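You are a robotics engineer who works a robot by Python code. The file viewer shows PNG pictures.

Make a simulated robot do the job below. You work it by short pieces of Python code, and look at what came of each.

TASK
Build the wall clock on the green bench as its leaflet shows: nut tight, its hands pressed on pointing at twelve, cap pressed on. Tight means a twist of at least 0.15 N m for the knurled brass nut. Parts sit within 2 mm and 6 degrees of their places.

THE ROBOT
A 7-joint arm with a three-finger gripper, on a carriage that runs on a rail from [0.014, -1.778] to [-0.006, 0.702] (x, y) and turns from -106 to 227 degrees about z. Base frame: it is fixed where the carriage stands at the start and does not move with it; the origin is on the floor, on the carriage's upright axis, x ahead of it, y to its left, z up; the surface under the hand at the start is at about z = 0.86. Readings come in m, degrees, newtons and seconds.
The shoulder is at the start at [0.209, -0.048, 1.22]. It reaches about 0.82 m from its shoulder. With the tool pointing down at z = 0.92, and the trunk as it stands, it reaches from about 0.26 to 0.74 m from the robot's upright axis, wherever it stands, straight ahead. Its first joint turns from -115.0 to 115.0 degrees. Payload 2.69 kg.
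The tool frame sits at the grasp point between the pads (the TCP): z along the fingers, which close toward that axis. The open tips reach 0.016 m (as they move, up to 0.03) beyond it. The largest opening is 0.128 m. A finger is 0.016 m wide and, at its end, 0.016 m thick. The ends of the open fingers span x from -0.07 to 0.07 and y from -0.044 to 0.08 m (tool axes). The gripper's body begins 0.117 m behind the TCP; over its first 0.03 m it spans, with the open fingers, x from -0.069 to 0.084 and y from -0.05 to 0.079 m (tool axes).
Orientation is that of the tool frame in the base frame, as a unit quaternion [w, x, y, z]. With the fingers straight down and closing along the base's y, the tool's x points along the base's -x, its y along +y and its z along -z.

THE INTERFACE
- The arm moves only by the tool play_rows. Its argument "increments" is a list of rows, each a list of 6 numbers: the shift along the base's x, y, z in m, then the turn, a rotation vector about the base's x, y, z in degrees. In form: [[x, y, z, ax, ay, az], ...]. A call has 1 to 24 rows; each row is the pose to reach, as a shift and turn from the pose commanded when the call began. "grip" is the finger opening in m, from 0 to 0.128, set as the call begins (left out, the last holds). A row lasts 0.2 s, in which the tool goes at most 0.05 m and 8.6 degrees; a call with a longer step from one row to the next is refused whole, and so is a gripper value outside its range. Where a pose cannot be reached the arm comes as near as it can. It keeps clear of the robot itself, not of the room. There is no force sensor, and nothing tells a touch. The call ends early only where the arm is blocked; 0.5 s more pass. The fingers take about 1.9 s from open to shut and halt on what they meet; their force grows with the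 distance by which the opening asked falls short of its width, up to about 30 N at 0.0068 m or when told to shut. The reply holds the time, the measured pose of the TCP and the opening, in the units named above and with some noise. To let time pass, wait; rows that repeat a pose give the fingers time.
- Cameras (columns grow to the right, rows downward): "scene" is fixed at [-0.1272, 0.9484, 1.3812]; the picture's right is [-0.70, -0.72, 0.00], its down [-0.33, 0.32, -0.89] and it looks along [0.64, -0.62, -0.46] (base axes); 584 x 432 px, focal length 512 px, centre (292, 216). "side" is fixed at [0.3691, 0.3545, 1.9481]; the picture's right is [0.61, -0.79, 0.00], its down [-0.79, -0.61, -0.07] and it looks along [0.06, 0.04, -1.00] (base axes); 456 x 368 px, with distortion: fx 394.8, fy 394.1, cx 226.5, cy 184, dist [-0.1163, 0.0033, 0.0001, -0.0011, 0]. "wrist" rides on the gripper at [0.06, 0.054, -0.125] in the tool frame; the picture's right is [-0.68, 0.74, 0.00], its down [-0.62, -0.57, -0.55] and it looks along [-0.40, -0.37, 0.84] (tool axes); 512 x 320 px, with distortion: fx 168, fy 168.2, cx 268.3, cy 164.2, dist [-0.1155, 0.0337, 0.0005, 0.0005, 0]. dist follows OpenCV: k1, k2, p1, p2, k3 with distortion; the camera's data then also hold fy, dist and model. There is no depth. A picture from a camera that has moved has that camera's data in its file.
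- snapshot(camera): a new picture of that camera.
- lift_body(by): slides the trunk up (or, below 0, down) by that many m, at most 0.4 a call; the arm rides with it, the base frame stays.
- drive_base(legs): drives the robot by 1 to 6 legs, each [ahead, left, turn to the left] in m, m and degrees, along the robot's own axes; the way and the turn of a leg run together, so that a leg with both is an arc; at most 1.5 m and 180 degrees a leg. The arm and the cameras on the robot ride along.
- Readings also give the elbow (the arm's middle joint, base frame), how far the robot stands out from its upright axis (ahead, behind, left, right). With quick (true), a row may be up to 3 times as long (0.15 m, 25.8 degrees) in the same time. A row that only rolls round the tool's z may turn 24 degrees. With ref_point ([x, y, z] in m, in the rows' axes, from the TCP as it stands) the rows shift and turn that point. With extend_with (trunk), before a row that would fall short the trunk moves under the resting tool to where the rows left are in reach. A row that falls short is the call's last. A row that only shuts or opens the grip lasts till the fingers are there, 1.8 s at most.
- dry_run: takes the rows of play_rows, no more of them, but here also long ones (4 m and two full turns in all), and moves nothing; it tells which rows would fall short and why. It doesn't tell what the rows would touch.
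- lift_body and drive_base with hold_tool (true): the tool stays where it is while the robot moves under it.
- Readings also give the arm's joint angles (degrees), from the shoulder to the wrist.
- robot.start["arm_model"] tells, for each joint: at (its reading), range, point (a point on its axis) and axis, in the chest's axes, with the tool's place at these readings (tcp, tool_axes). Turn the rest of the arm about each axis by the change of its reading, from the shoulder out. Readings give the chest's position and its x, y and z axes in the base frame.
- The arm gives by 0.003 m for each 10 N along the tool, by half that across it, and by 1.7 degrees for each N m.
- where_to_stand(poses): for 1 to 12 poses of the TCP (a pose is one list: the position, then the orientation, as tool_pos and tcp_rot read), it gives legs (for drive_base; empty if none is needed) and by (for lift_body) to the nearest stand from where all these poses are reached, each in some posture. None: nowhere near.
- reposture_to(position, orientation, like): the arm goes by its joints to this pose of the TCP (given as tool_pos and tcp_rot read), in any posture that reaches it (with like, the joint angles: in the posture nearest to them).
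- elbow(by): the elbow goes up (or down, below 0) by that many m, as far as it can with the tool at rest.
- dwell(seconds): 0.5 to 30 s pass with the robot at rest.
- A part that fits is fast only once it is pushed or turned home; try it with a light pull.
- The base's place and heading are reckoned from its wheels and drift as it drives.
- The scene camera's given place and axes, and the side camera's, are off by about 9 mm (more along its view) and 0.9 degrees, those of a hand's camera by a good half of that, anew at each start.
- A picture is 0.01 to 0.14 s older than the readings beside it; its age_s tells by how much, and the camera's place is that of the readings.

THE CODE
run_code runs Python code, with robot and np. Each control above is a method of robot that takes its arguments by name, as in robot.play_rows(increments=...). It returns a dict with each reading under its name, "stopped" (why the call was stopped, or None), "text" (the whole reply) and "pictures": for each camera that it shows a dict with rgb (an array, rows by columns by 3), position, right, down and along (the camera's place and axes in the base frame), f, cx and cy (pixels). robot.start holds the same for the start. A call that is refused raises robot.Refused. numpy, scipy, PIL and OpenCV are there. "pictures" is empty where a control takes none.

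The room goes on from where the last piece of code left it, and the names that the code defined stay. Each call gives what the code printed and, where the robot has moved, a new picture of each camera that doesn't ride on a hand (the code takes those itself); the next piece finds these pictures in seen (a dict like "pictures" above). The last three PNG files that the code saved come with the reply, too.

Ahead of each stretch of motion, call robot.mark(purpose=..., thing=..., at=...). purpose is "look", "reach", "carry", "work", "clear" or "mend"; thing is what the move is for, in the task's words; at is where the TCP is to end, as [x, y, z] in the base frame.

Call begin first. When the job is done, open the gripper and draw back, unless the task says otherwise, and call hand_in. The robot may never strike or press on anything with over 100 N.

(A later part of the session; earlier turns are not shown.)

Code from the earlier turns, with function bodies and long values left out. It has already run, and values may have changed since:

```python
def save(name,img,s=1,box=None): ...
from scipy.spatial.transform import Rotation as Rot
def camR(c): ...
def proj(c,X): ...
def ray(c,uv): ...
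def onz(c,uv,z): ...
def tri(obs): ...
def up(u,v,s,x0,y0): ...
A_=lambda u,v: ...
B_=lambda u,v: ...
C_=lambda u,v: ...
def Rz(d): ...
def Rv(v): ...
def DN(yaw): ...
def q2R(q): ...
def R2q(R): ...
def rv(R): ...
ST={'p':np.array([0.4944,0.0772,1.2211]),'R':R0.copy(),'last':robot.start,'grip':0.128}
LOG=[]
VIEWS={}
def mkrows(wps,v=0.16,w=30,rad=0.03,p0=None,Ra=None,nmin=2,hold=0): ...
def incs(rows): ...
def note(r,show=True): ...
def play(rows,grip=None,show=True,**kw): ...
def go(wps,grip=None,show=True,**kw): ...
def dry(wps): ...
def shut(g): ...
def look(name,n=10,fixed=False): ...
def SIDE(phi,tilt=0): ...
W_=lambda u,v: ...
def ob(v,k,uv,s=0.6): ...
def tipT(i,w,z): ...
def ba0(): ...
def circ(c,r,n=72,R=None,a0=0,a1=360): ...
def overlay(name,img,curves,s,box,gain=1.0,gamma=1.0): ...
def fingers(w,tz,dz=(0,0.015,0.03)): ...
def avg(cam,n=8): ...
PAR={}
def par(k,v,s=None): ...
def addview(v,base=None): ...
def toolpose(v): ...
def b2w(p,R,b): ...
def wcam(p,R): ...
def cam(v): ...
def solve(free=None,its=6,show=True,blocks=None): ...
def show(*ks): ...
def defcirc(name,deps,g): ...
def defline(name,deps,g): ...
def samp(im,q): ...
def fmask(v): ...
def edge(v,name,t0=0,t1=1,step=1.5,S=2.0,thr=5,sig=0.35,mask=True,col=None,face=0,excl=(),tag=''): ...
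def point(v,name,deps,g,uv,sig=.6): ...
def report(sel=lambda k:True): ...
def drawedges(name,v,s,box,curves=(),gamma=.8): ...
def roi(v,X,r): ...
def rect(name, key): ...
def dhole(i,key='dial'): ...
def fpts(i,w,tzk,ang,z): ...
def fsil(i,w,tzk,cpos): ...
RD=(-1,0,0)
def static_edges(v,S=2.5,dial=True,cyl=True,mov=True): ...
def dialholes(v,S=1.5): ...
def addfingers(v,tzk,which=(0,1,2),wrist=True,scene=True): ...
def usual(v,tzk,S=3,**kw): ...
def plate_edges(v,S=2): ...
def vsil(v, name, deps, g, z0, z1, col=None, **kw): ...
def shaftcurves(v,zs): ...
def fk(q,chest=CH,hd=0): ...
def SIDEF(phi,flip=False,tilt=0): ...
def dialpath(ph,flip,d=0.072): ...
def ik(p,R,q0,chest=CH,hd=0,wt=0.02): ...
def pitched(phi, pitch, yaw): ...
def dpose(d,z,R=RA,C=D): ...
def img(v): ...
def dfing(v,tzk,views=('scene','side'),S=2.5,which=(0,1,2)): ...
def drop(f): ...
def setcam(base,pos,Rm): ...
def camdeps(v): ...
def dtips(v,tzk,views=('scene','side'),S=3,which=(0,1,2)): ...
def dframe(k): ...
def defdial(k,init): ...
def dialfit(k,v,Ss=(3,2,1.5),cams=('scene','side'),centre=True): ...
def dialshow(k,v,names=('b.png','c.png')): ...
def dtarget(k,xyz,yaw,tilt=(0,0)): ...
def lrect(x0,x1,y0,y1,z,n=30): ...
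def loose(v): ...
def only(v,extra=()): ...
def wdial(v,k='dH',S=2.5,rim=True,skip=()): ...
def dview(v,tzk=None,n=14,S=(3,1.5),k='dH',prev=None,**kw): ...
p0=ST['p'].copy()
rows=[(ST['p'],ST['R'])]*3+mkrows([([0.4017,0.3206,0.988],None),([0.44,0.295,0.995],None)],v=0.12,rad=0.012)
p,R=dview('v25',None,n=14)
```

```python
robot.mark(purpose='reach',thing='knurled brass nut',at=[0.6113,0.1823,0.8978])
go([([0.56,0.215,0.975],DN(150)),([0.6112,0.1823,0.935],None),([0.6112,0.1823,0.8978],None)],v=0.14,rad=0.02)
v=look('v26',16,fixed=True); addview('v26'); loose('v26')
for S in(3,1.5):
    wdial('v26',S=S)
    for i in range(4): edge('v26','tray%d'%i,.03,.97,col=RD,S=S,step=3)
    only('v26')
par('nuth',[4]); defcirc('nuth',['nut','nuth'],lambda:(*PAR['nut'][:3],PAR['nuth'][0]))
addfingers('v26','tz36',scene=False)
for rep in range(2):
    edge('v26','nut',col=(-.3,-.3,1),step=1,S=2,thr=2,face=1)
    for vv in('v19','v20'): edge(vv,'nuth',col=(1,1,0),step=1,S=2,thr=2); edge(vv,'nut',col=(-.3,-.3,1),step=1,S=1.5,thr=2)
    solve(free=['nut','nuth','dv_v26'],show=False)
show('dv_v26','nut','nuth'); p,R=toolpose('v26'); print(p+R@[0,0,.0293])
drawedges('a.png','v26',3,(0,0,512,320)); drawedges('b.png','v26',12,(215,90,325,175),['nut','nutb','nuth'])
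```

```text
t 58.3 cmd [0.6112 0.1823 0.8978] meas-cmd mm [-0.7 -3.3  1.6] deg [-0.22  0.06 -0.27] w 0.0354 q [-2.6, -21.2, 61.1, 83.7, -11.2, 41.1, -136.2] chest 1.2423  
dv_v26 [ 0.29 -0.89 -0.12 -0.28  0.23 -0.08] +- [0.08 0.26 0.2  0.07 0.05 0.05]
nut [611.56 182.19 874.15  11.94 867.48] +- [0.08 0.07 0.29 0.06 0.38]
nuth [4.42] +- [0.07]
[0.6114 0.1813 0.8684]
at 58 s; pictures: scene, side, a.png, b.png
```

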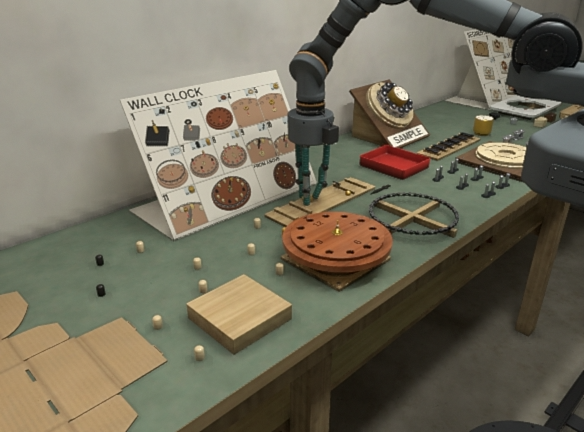

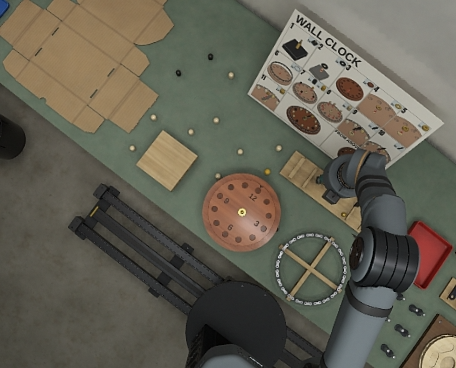

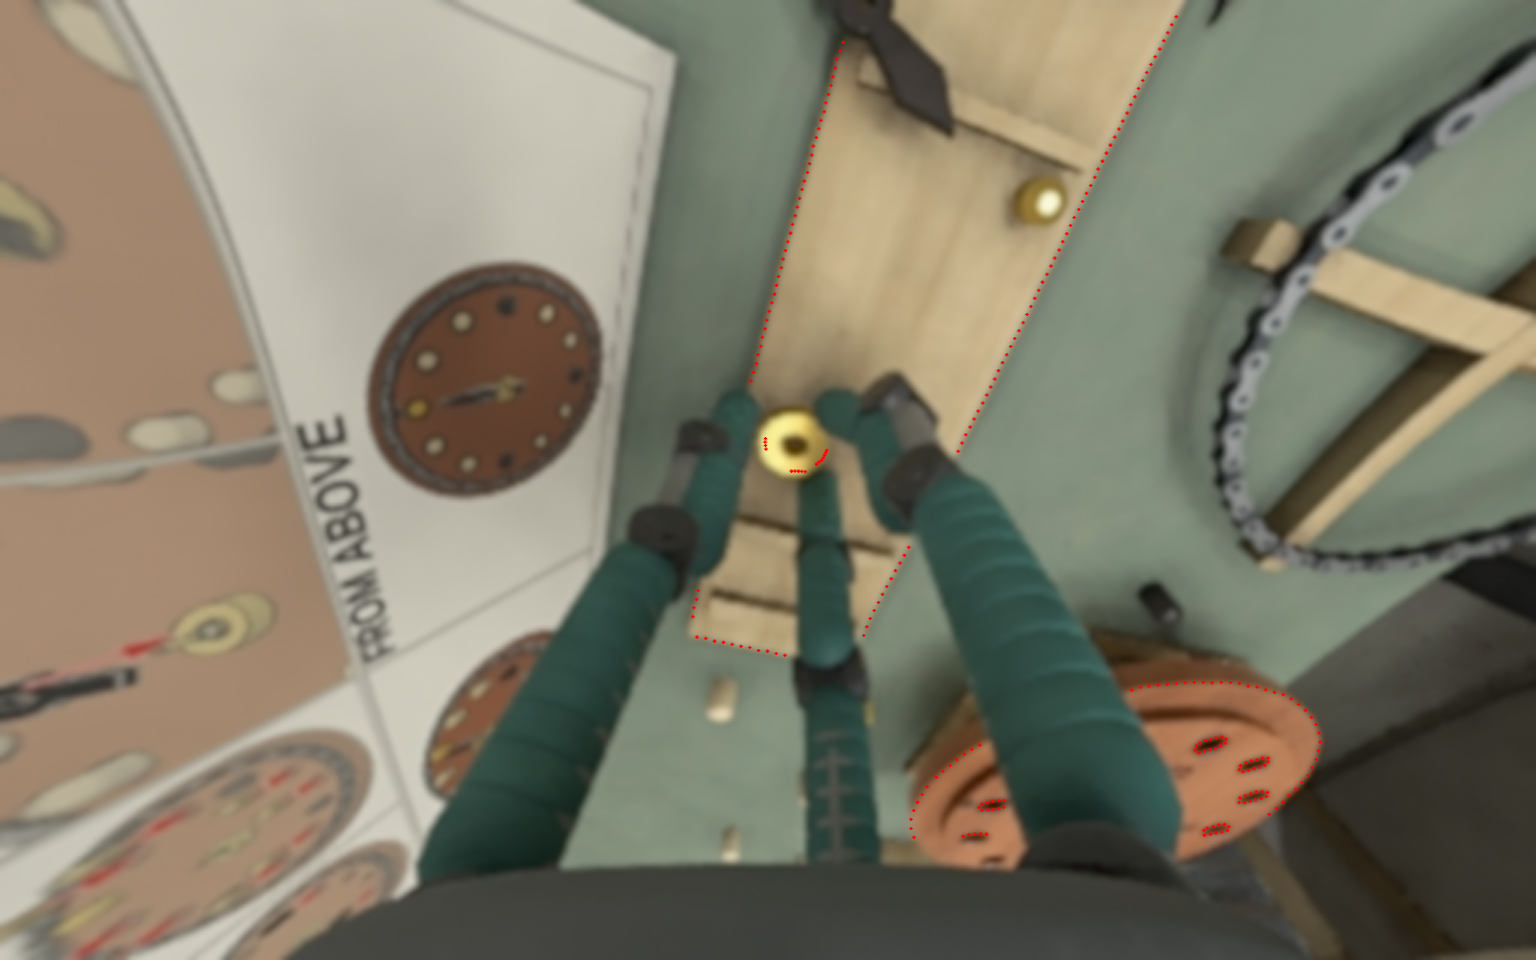

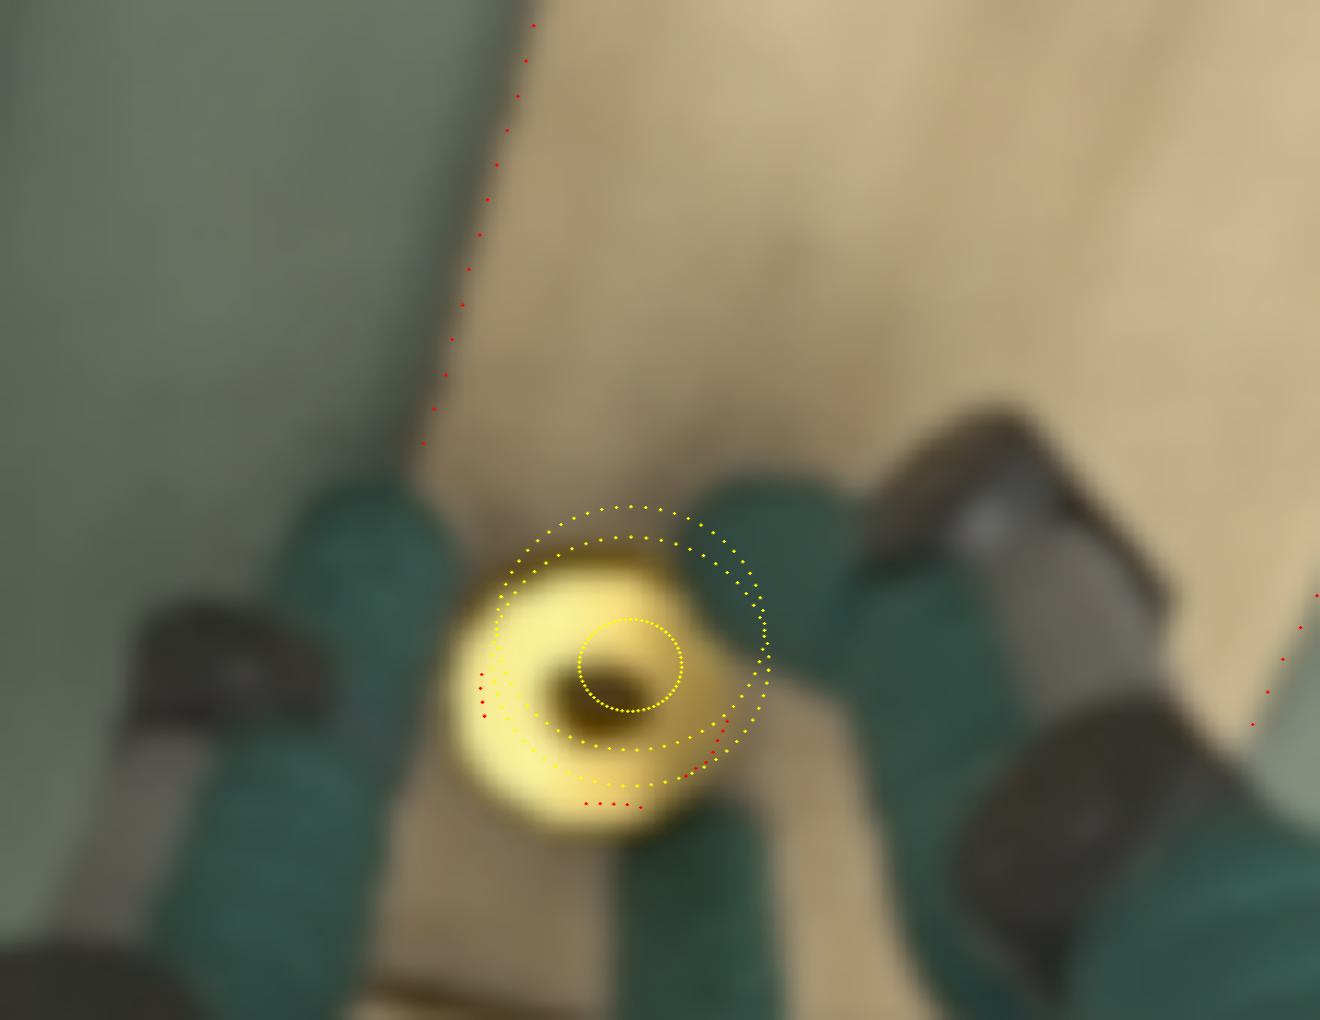

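```python
drop(lambda k:k[1]=='tool@v26' or (k[1]=='v26' and k[2]=='nut'))
nc=onz(cam('v26'),up(592,697,12,215,90),.8755); print(nc)
save('a.png',VIEWS['v26']['scene']['rgb'],16,(280,165,340,220))
robot.mark(purpose='mend',thing='knurled brass nut',at=[float(nc[0]),float(nc[1]),0.899])
go([(ST['p']+[0,0,.0035],None),([nc[0]-.0004,nc[1]+.0003,0.9008],None)],v=0.02,rad=0.001)
v=look('v27',16,fixed=True); addview('v27'); loose('v27')
def tview(v,S=(3,1.5),dial=True):
    for s in S:
        if dial: wdial(v,S=s)
        for i in range(4): edge(v,'tray%d'%i,.03,.97,col=RD,S=s,step=3)
        only(v)
    show('dv_'+v); return toolpose(v)
p,R=tview('v27'); print(p+R@[0,0,.0293])
overlay('b.png',img('v27'),[proj(cam('v27'),circ(nc,.012,40))]+[proj(cam('tool'),f) for f in fingers(.0338,.0295,(0.001,))],12,(215,90,325,175),gamma=.8)
```

```text
[0.614  0.1854 0.8755]
t 59.4 cmd [0.6136 0.1857 0.9008] meas-cmd mm [-0.5 -2.2  0.2] deg [-0.03 -0.11 -0.13] w 0.0347 q [-2.9, -21.2, 61.2, 82.9, -11.0, 41.6, -136.4] chest 1.2423  
dv_v27 [-0.49 -0.72  0.22 -0.01  0.07 -0.03] +- [0.09 0.31 0.2  0.07 0.05 0.06]
[0.6131 0.185  0.8717]
at 59 s; pictures: scene, side, a.png, b.png
```

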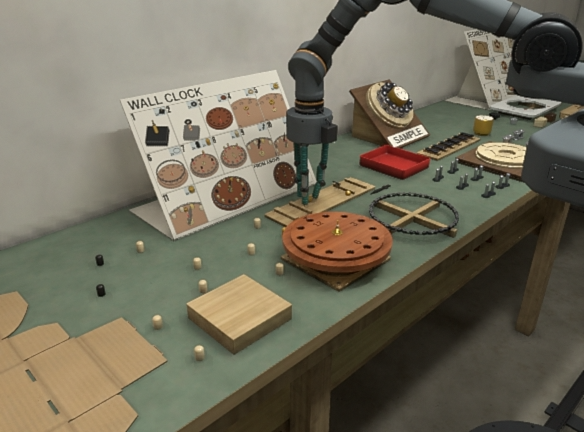

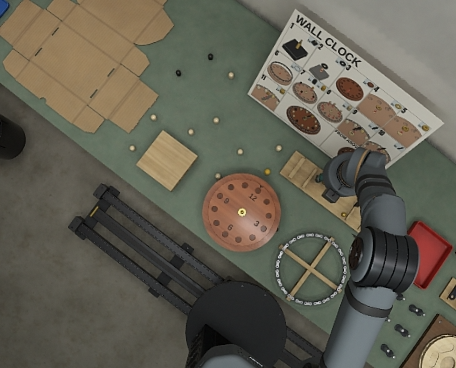

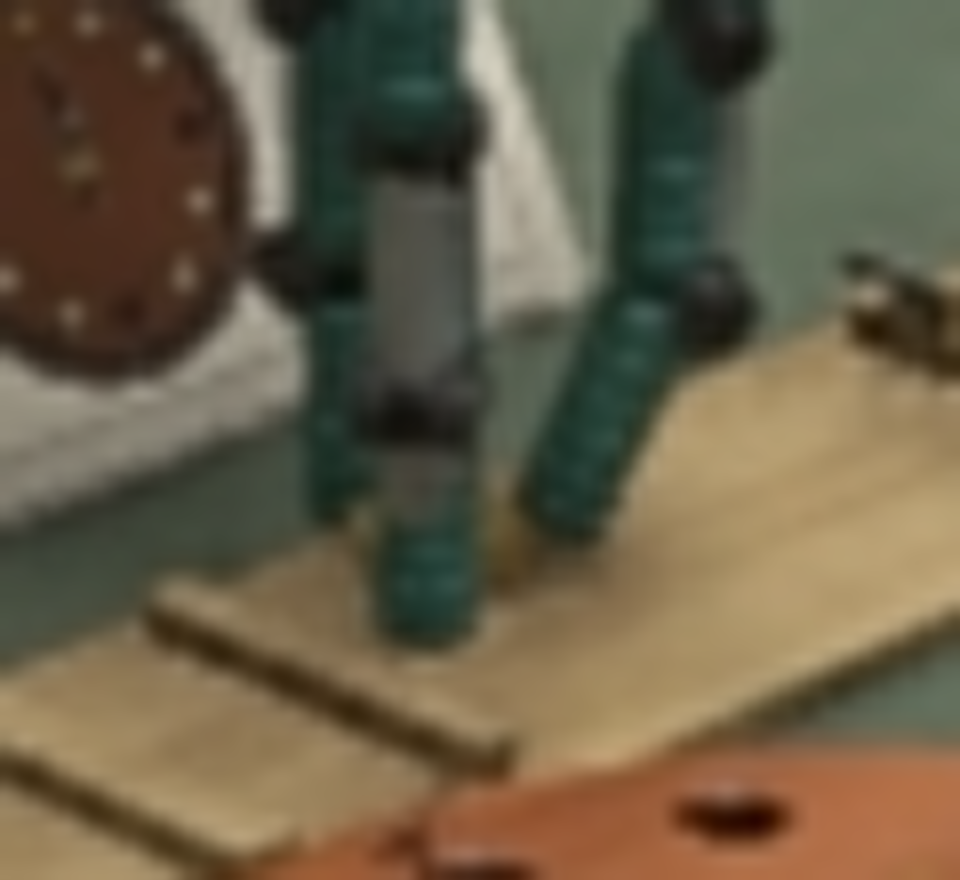

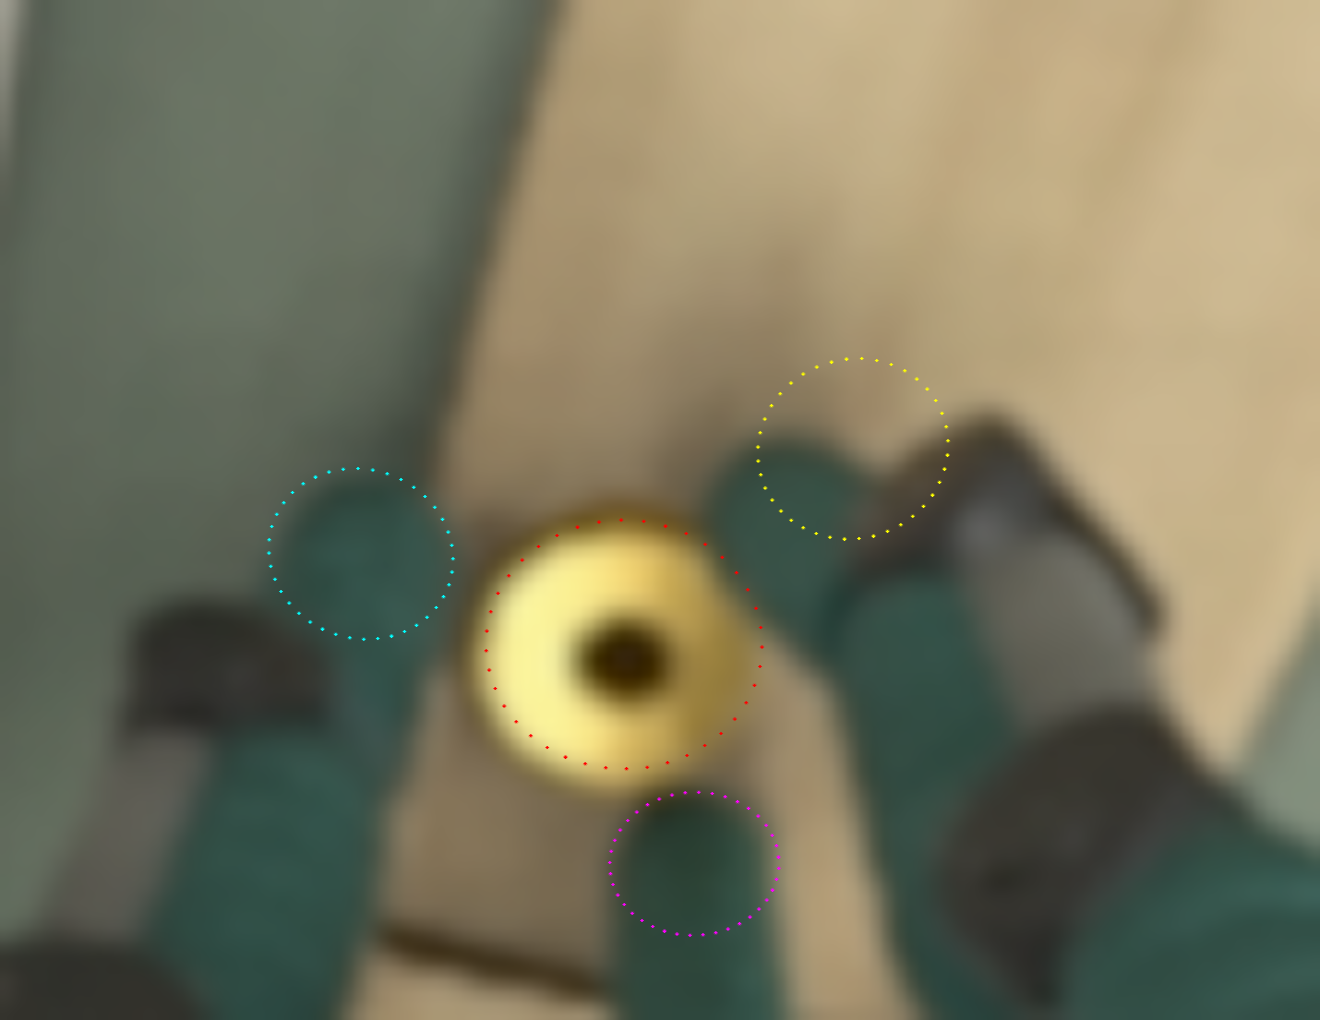

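```python
def mkrows(wps,v=0.16,w=30,rad=0.03,p0=None,Ra=None,nmin=2,hold=0,ts=None):
    p0=ST['p'] if p0 is None else p0; Ra=ST['R'] if Ra is None else Ra
    P=[np.array(p0,float)];Rs=[Ra];V=[]
    for wp in wps:
        P.append(np.array(wp[0],float)); Rs.append(Rs[-1] if wp[1] is None else wp[1]); V.append(wp[2] if len(wp)>2 else v)
    T=[max(np.linalg.norm(P[i+1]-P[i])/V[i],np.linalg.norm(rv(Rs[i+1]@Rs[i].T))/w,1e-4) for i in range(len(P)-1)]
    cum=np.r_[0,np.cumsum(T)]
    def at(t):
        t=min(max(t,0),cum[-1]); i=min(np.searchsorted(cum,t,side='right')-1,len(T)-1); a=(t-cum[i])/T[i]
        return P[i]+a*(P[i+1]-P[i]), Rv(a*rv(Rs[i+1]@Rs[i].T))@Rs[i]
    if ts is None: ts=0.4 if max(V)>0.05 else 0.25
    n=max(nmin,int(np.ceil((cum[-1]+ts)/0.2))); tot=cum[-1]+ts
    rows=[]
    for k in range(1,n+1):
        t=tot*k/n; S=[at(t-ts*j/10) for j in range(11)]
        rows.append((np.mean([s[0] for s in S],0),Rot.from_matrix([s[1] for s in S]).mean().as_matrix()))
    rows[-1]=(P[-1],Rs[-1])
    return rows+[rows[-1]]*hold
go([(ST['p']+[0.0005,0.0006,.0105],None)],v=0.03,grip=0.040)
v=look('v28',16,fixed=True); addview('v28'); loose('v28'); p,R=tview('v28'); print(p+R@[0,0,.0293])
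overlay('b.png',img('v28'),[proj(cam('v28'),circ(nc,.012,40))]+[proj(cam('tool'),f) for f in fingers(v['width'],.0295,(0.001,))],12,(215,90,325,175),gamma=.8)
save('a.png',v['scene']['rgb'],16,(280,165,340,220))
```

```text
t 60.5 cmd [0.6141 0.1863 0.9113] meas-cmd mm [-0.2  1.  -0.6] deg [-0.03 -0.11 -0.13] w 0.0396 q [-2.9, -21.2, 59.8, 83.2, -11.3, 42.8, -136.6] chest 1.2407  
dv_v28 [-0.49  0.15 -1.06 -0.03 -0.01 -0.1 ] +- [0.09 0.3  0.22 0.07 0.05 0.05]
[0.6136 0.1864 0.8809]
at 61 s; pictures: scene, side, b.png, a.png
```

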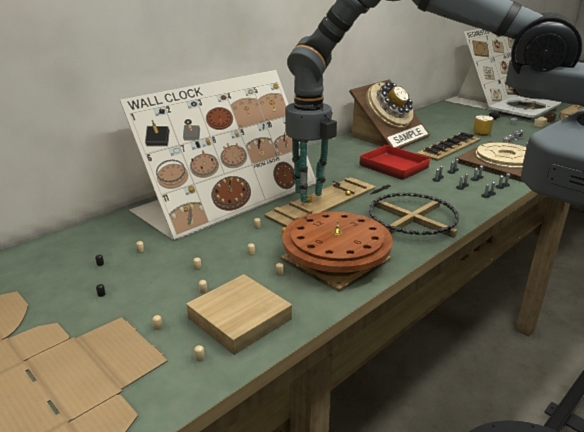

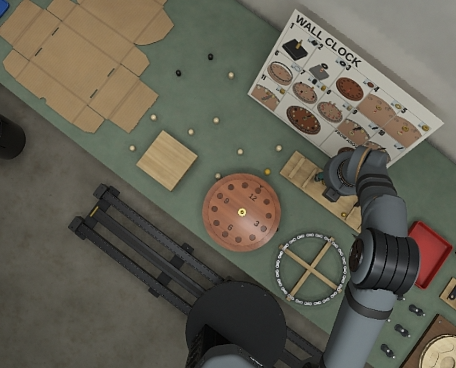

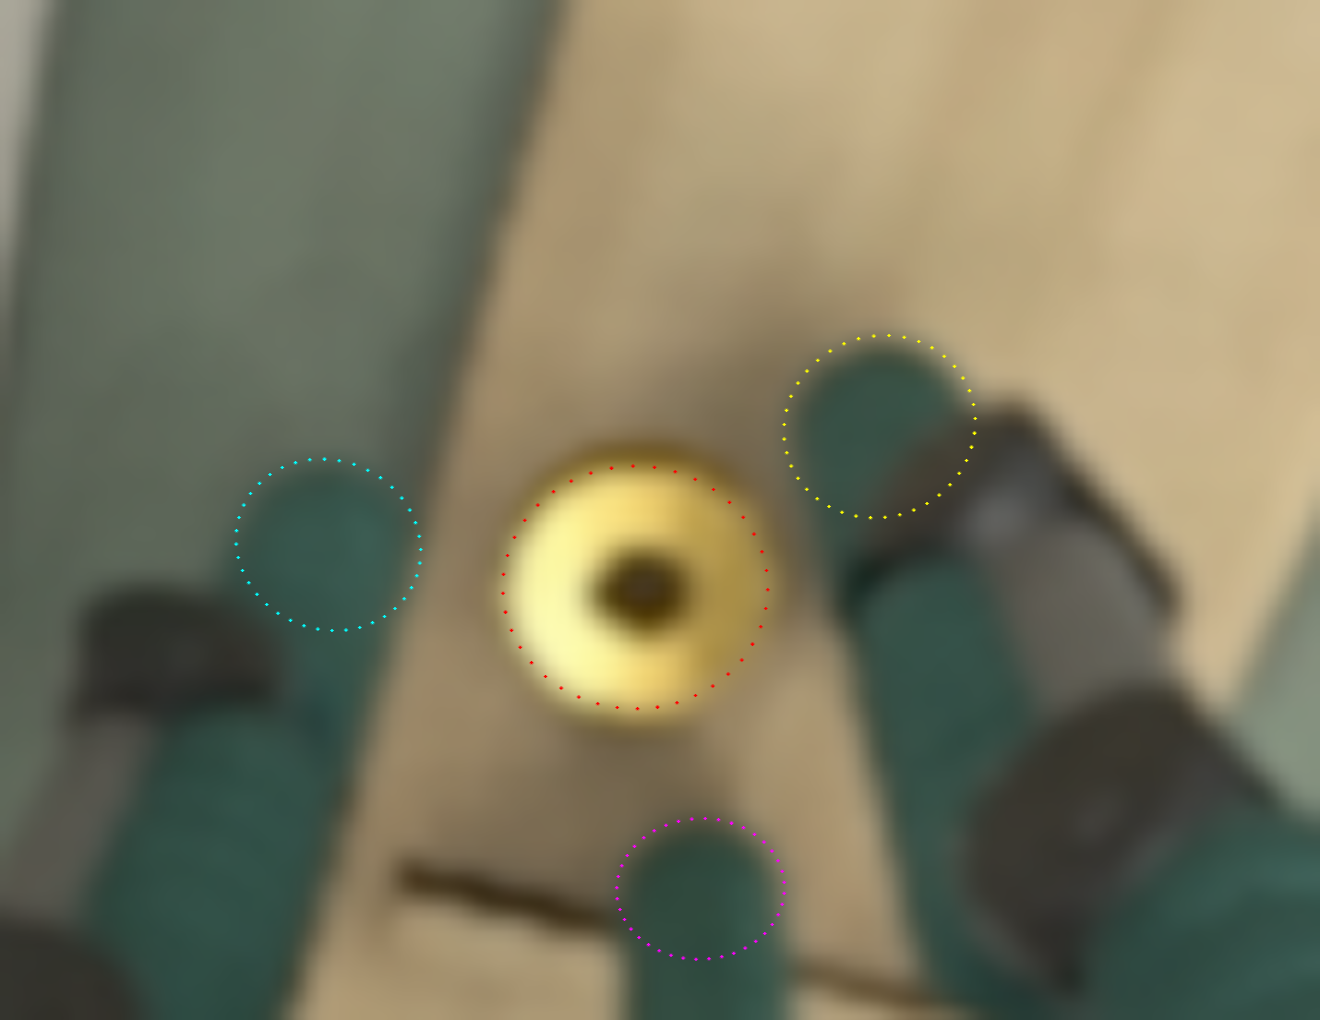

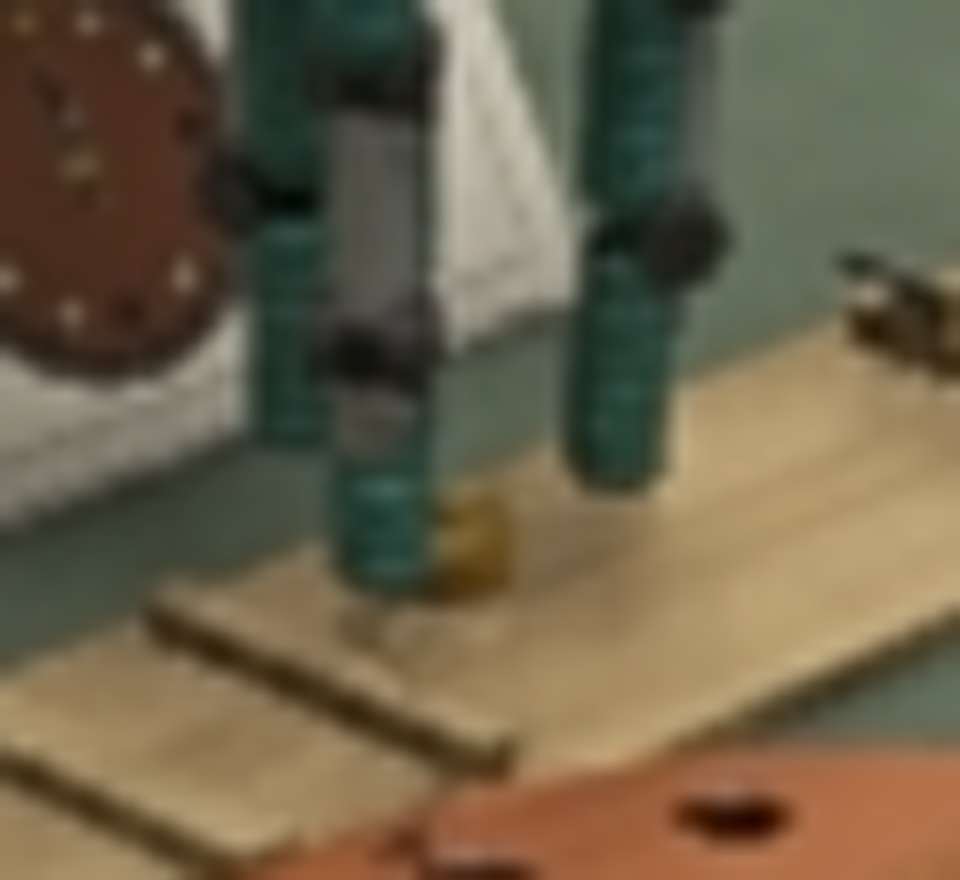

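```python
robot.mark(purpose='reach',thing='knurled brass nut',at=[0.6137,0.1855,0.8985])
go([([0.6139,0.1856,0.8987],None)],v=0.025)
v=look('v29',10); addview('v29'); loose('v29'); p,R=tview('v29'); print(p+R@[0,0,.0293])
overlay('a.png',img('v29'),[proj(cam('v29'),circ(nc,.0125,40))]+[proj(cam('tool'),f) for f in fingers(v['width'],.0295,(0.001,))],10,(215,90,325,175),gamma=.8)
shut(0.0)
v=look('v30',10,fixed=True); addview('v30'); loose('v30'); p,R=tview('v30'); print(p+R@[0,0,.0293])
overlay('b.png',img('v30'),[proj(cam('tool'),circ([0,0,.022],.0125,40))]+[proj(cam('tool'),f) for f in fingers(v['width'],.029,(0.001,))],12,(215,90,325,175),gamma=.8)
```

```text
t 61.6 cmd [0.6139 0.1856 0.8987] meas-cmd mm [ 0.  -0.3 -0.3] deg [ 0.    0.   -0.13] w 0.0396 q [-3.0, -21.2, 61.7, 82.6, -10.9, 41.4, -136.3] chest 1.2407  
dv_v29 [ 0.01  0.42 -0.34 -0.03  0.08 -0.06] +- [0.09 0.3  0.2  0.07 0.05 0.05]
[0.6139 0.186  0.8691]
t 62.6 cmd [0.6139 0.1856 0.8987] meas-cmd mm [ 0.1 -0.3 -0.2] deg [-0.03 -0.11 -0.13] w 0.0233 q [-3.0, -21.2, 61.7, 82.6, -10.9, 41.3, -136.3] chest 1.2407  
dv_v30 [ 0.19  0.45 -0.68 -0.03  0.06 -0.07] +- [0.09 0.32 0.21 0.08 0.05 0.06]
[0.6141 0.186  0.8687]
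at 63 s; pictures: scene, side, a.png, b.png
```

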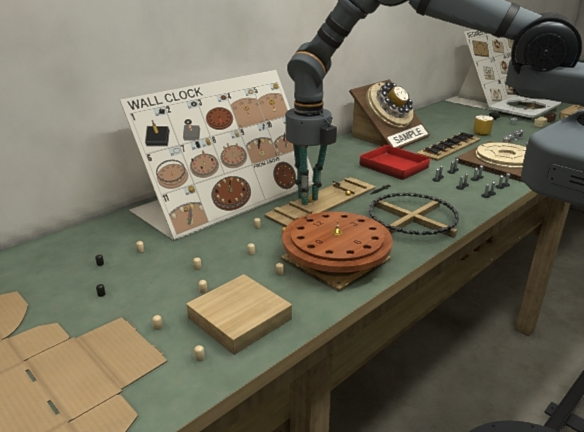

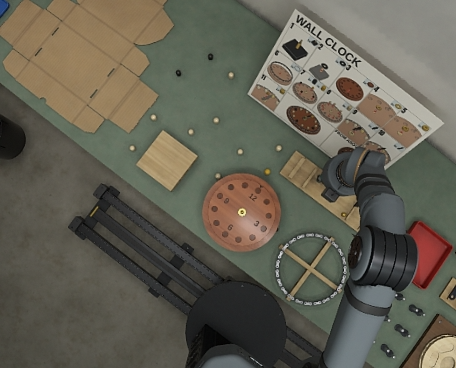

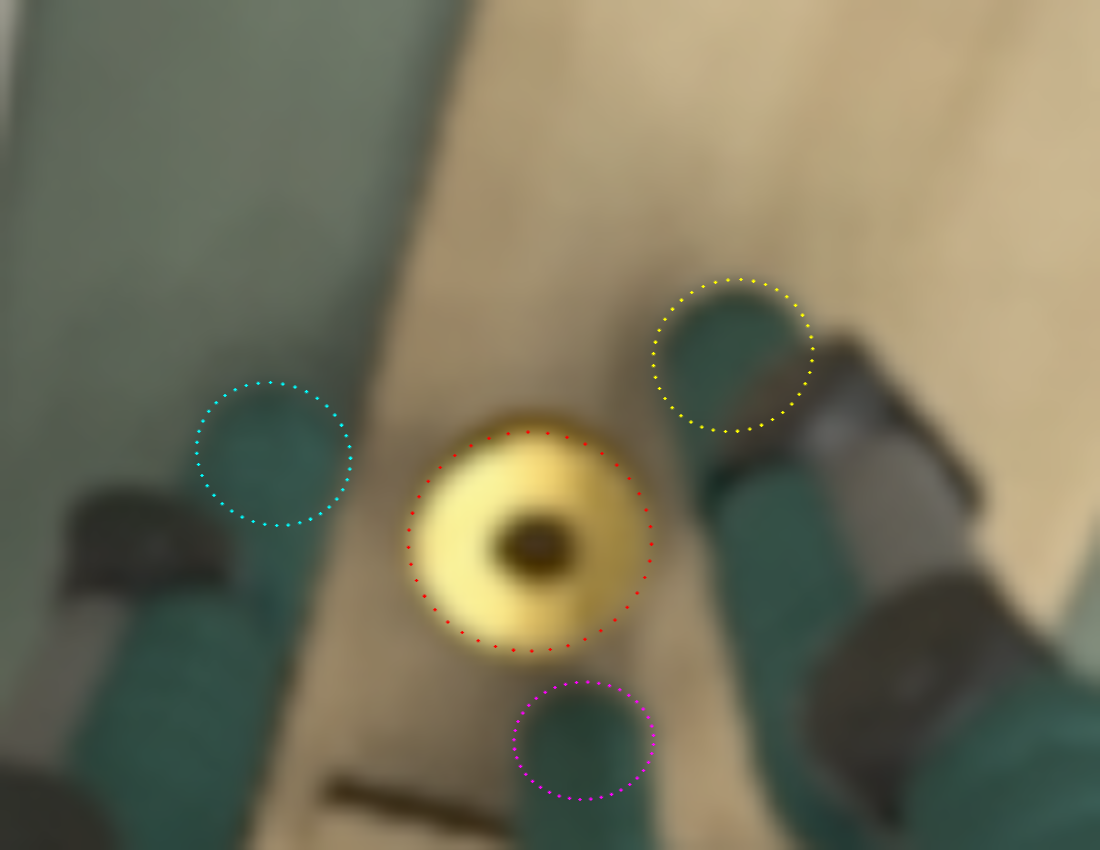

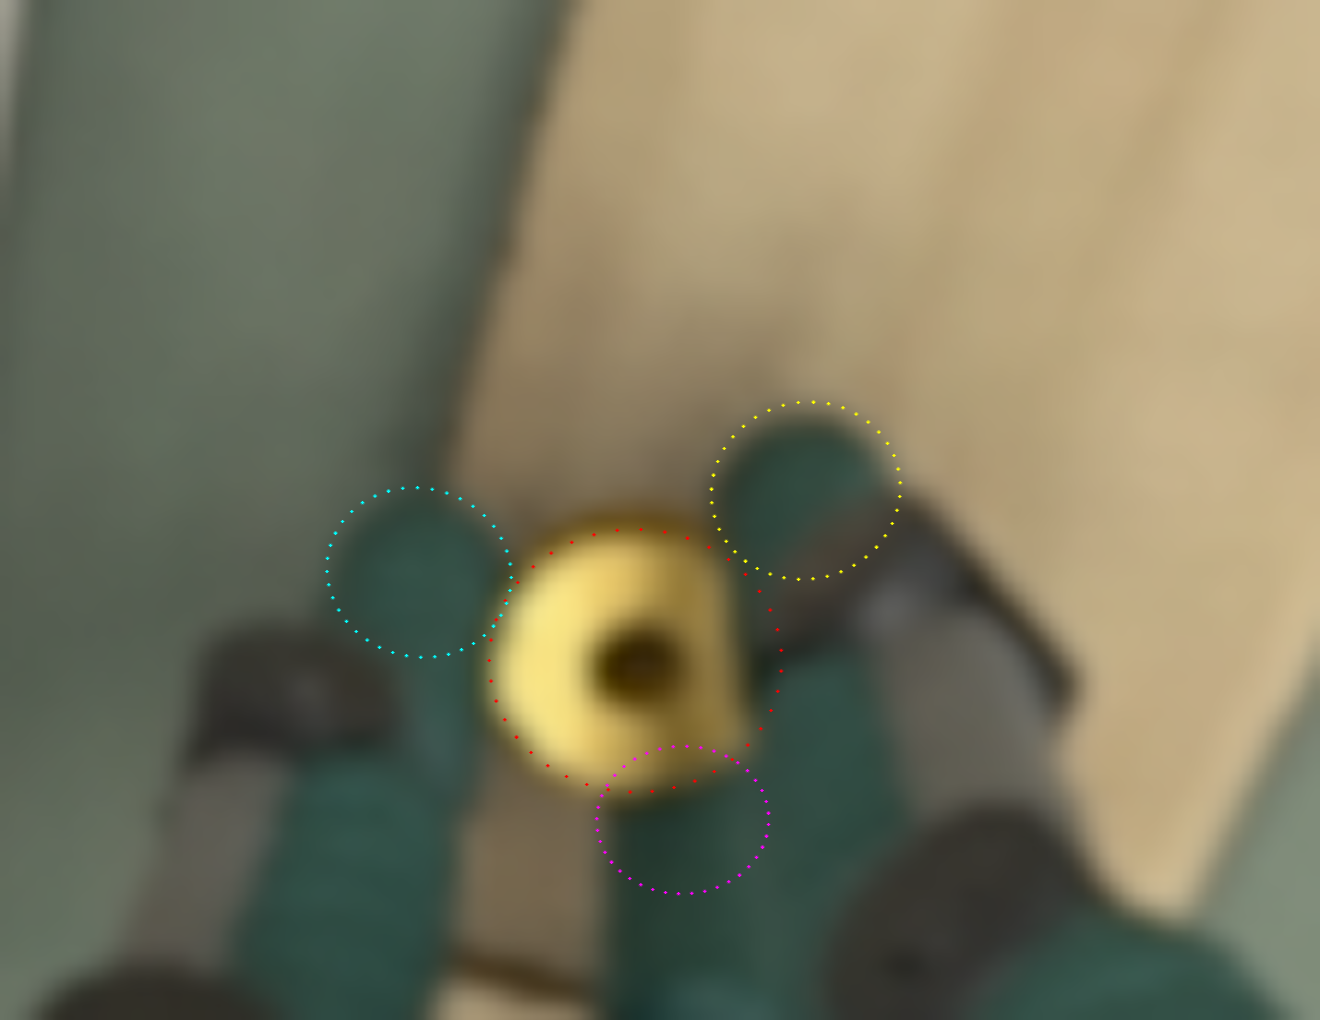

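```python
robot.mark(purpose='carry',thing='knurled brass nut',at=[0.402,0.3207,0.962])
p=ST['p'].copy()
go([(p+[0,0,.035],None,.1),([0.54,0.235,0.995],DN(172)),([0.402,0.3207,0.997],DN(208)),([0.402,0.3207,0.982],None,.04)],v=0.16,w=36)
p,R=dview('v31',None); print(p+R@[0,0,.0313])
overlay('a.png',img('v31'),[proj(cam('v31'),np.array([[*PAR['dH'][:2],z] for z in(921,930,946)])*1e-3),proj(cam('v31'),circ(np.r_[PAR['dH'][:2],921]*1e-3,.0113,40)),proj(cam('v31'),circ(p+R@[0,0,.0215],.0128,40))],18,(240,112,298,170),gamma=.8)
overlay('b.png',img('scene@v31'),[proj(cam('scene'),np.array([[*PAR['dH'][:2],z] for z in(921,930,946)])*1e-3),proj(cam('scene'),circ(p+R@[0,0,.0313],.0128,40))],16,(310,190,370,250),gamma=.7)
drawedges('c.png','v31',3,(0,0,512,320))
```

```text
t 65.9 cmd [0.402  0.3207 0.982 ] meas-cmd mm [ 0.2 -0.2 -0.8] deg [ 0.19  0.17 -0.23] w 0.0233 q [-9.6, -47.7, 37.7, 113.0, -8.1, 33.9, -159.7] chest 1.2407  
dv_v31 [ 0.21  0.1  -0.5   0.05  0.07 -0.01] +- [0.17 0.18 0.15 0.12 0.12 0.07]
[0.4022 0.3208 0.9502]
at 66 s; pictures: scene, side, a.png, b.png, c.png
```

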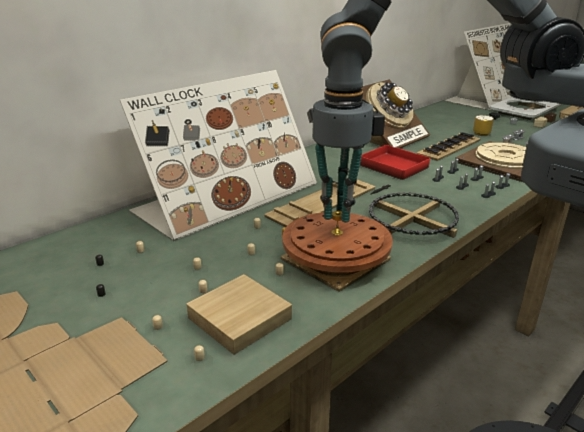

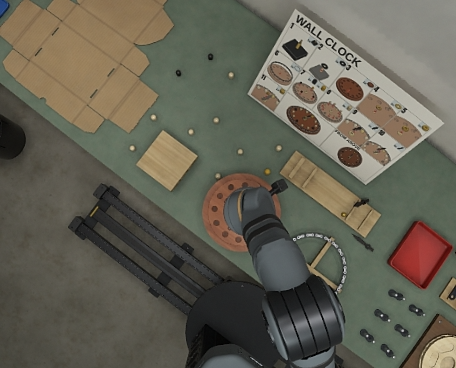

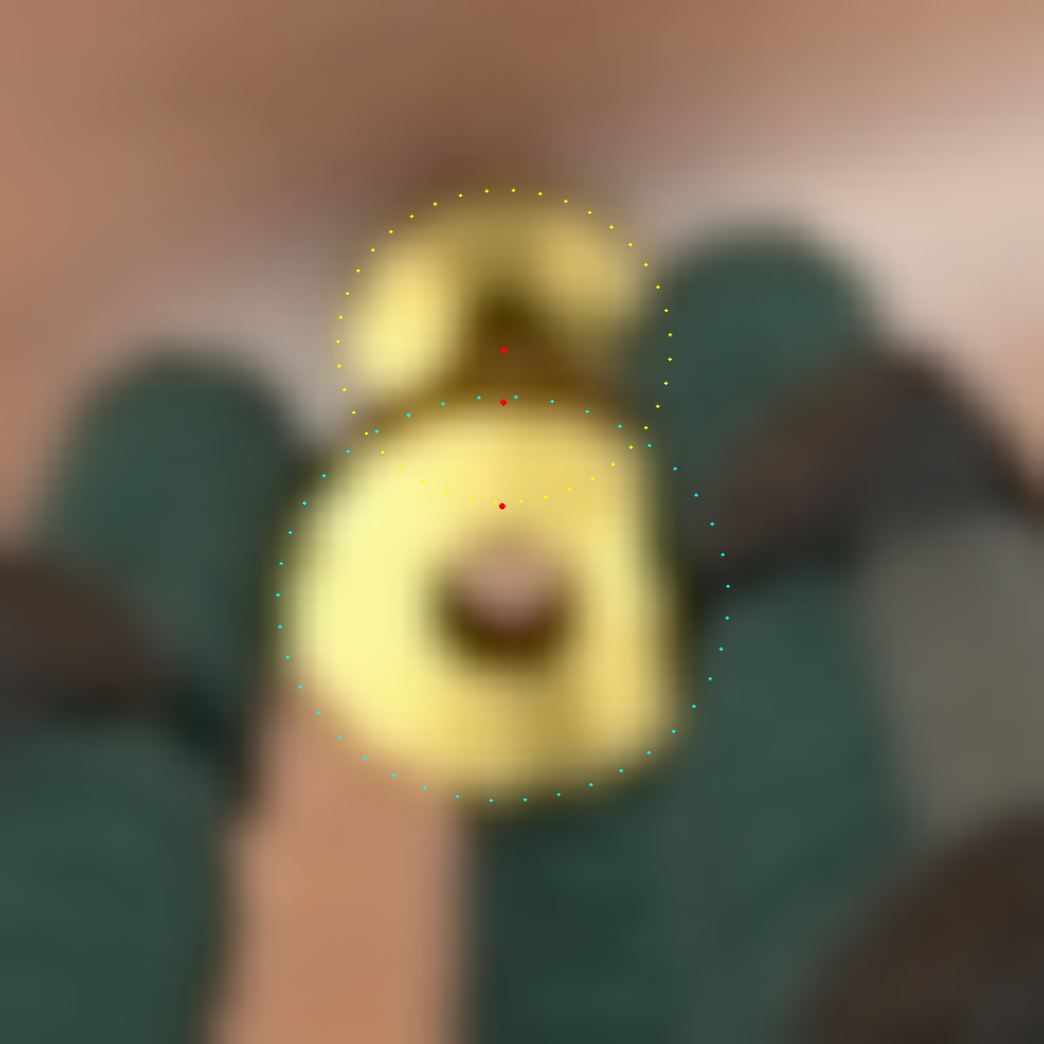

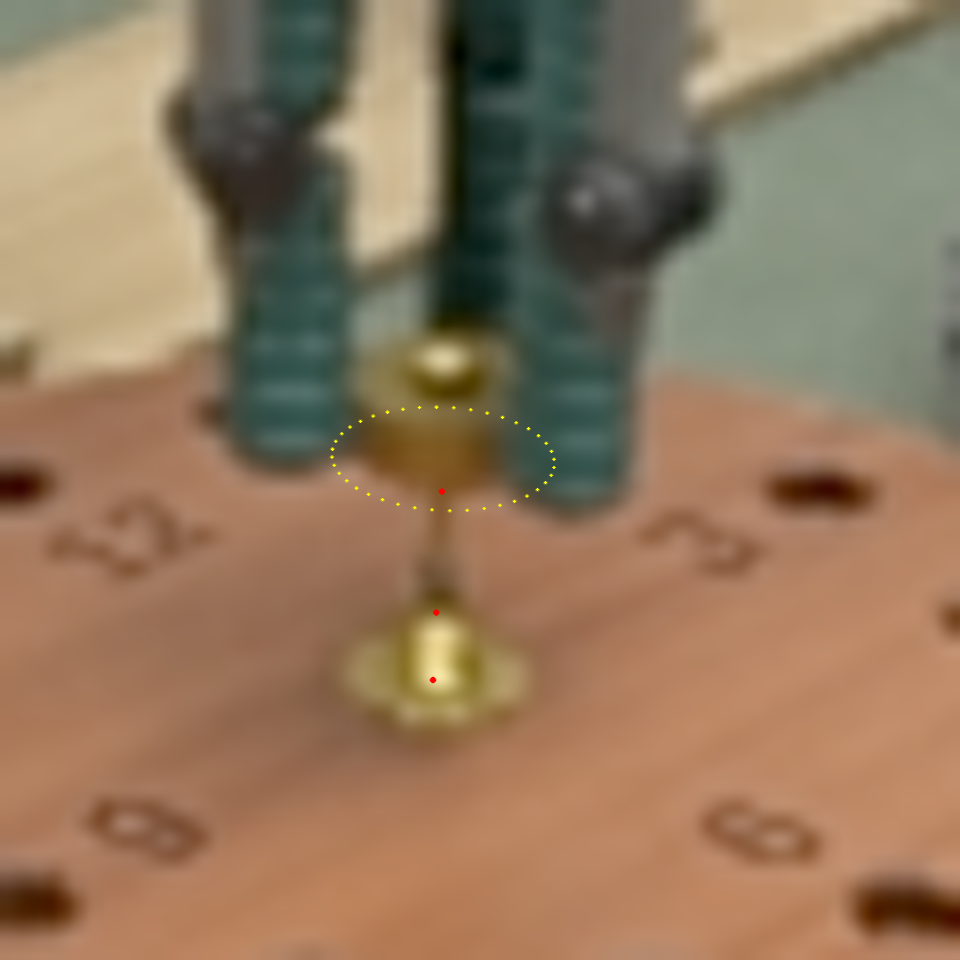

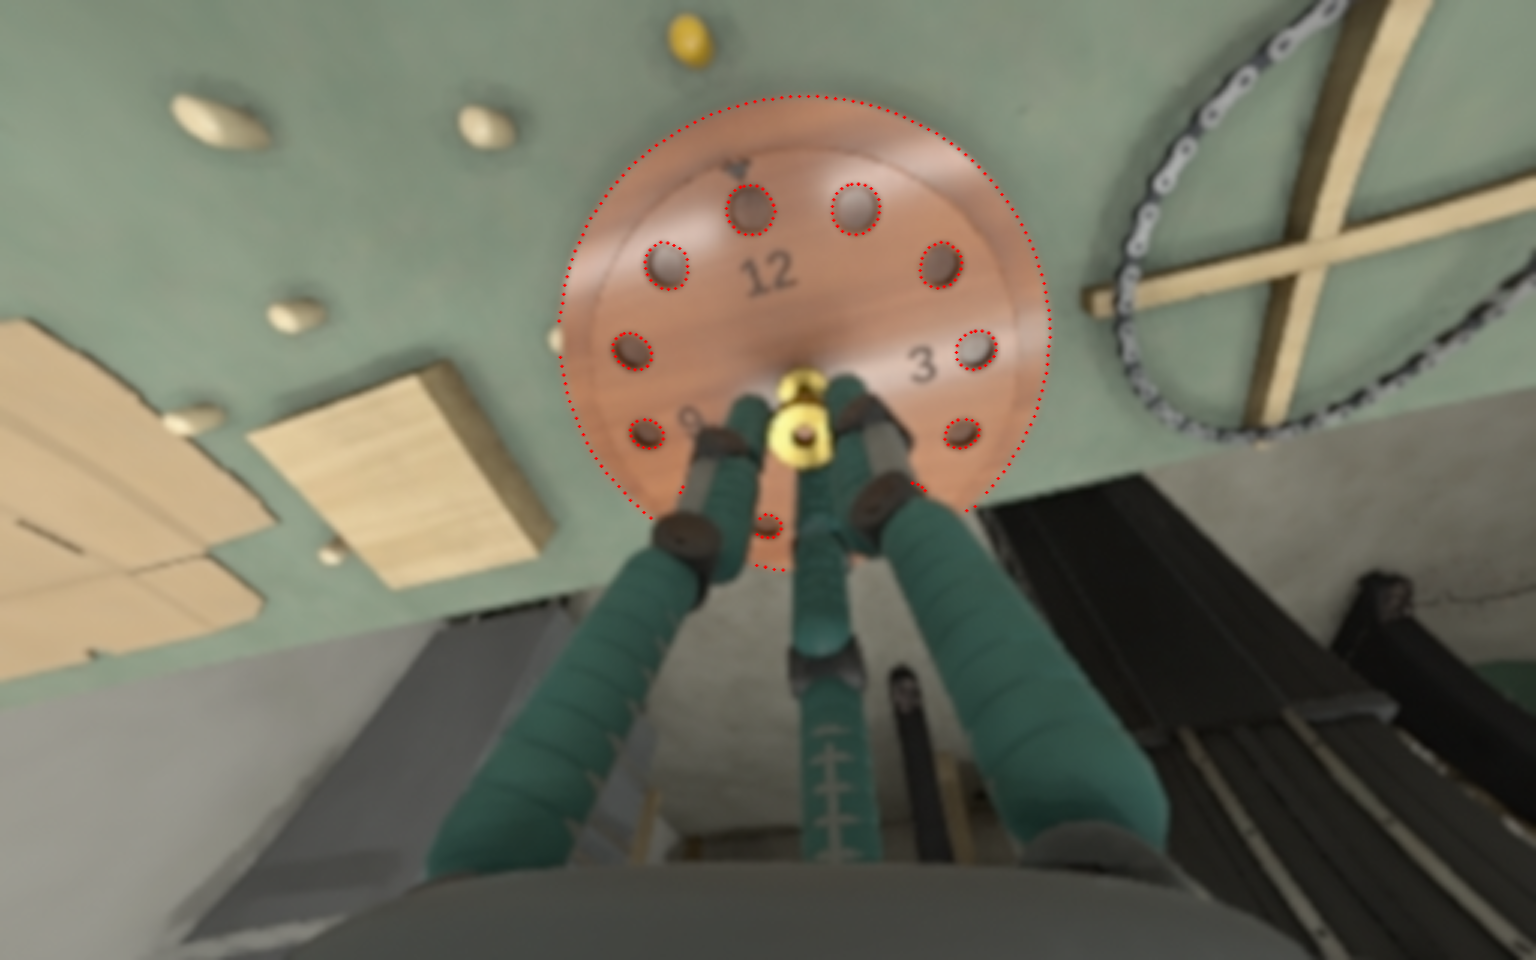

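```python
go([([0.402,0.3207,0.9605],None)],v=0.022)
def nutshow(v,nm=('a.png','b.png')):
    p,R=toolpose(v)
    overlay(nm[0],img(v),[proj(cam(v),np.array([[*PAR['dH'][:2],z] for z in(921,936,946)])*1e-3),proj(cam(v),circ(p+R@[0,0,.0215],.0128,40))],16,(240,112,298,170),gamma=.8)
    overlay(nm[1],img('scene@'+v),[proj(cam('scene'),np.array([[*PAR['dH'][:2],z] for z in(921,930,946)])*1e-3),proj(cam('scene'),circ(p+R@[0,0,.0313],.0128,40))],16,(312,200,362,245),gamma=.7)
p,R=dview('v32',None); print(p+R@[0,0,.0313]); nutshow('v32')
```

```text
t 67.6 cmd [0.402  0.3207 0.9605] meas-cmd mm [-0.3 -0.9 -0.6] deg [ 0.19  0.17 -0.23] w 0.0233 q [-9.3, -48.1, 41.2, 112.9, -7.1, 29.9, -158.5] chest 1.2407  
dv_v32 [ 0.21  0.75 -0.09  0.12  0.06 -0.23] +- [0.12 0.14 0.12 0.11 0.11 0.06]
[0.4022 0.3215 0.9291]
at 68 s; pictures: scene, side, a.png, b.png
```

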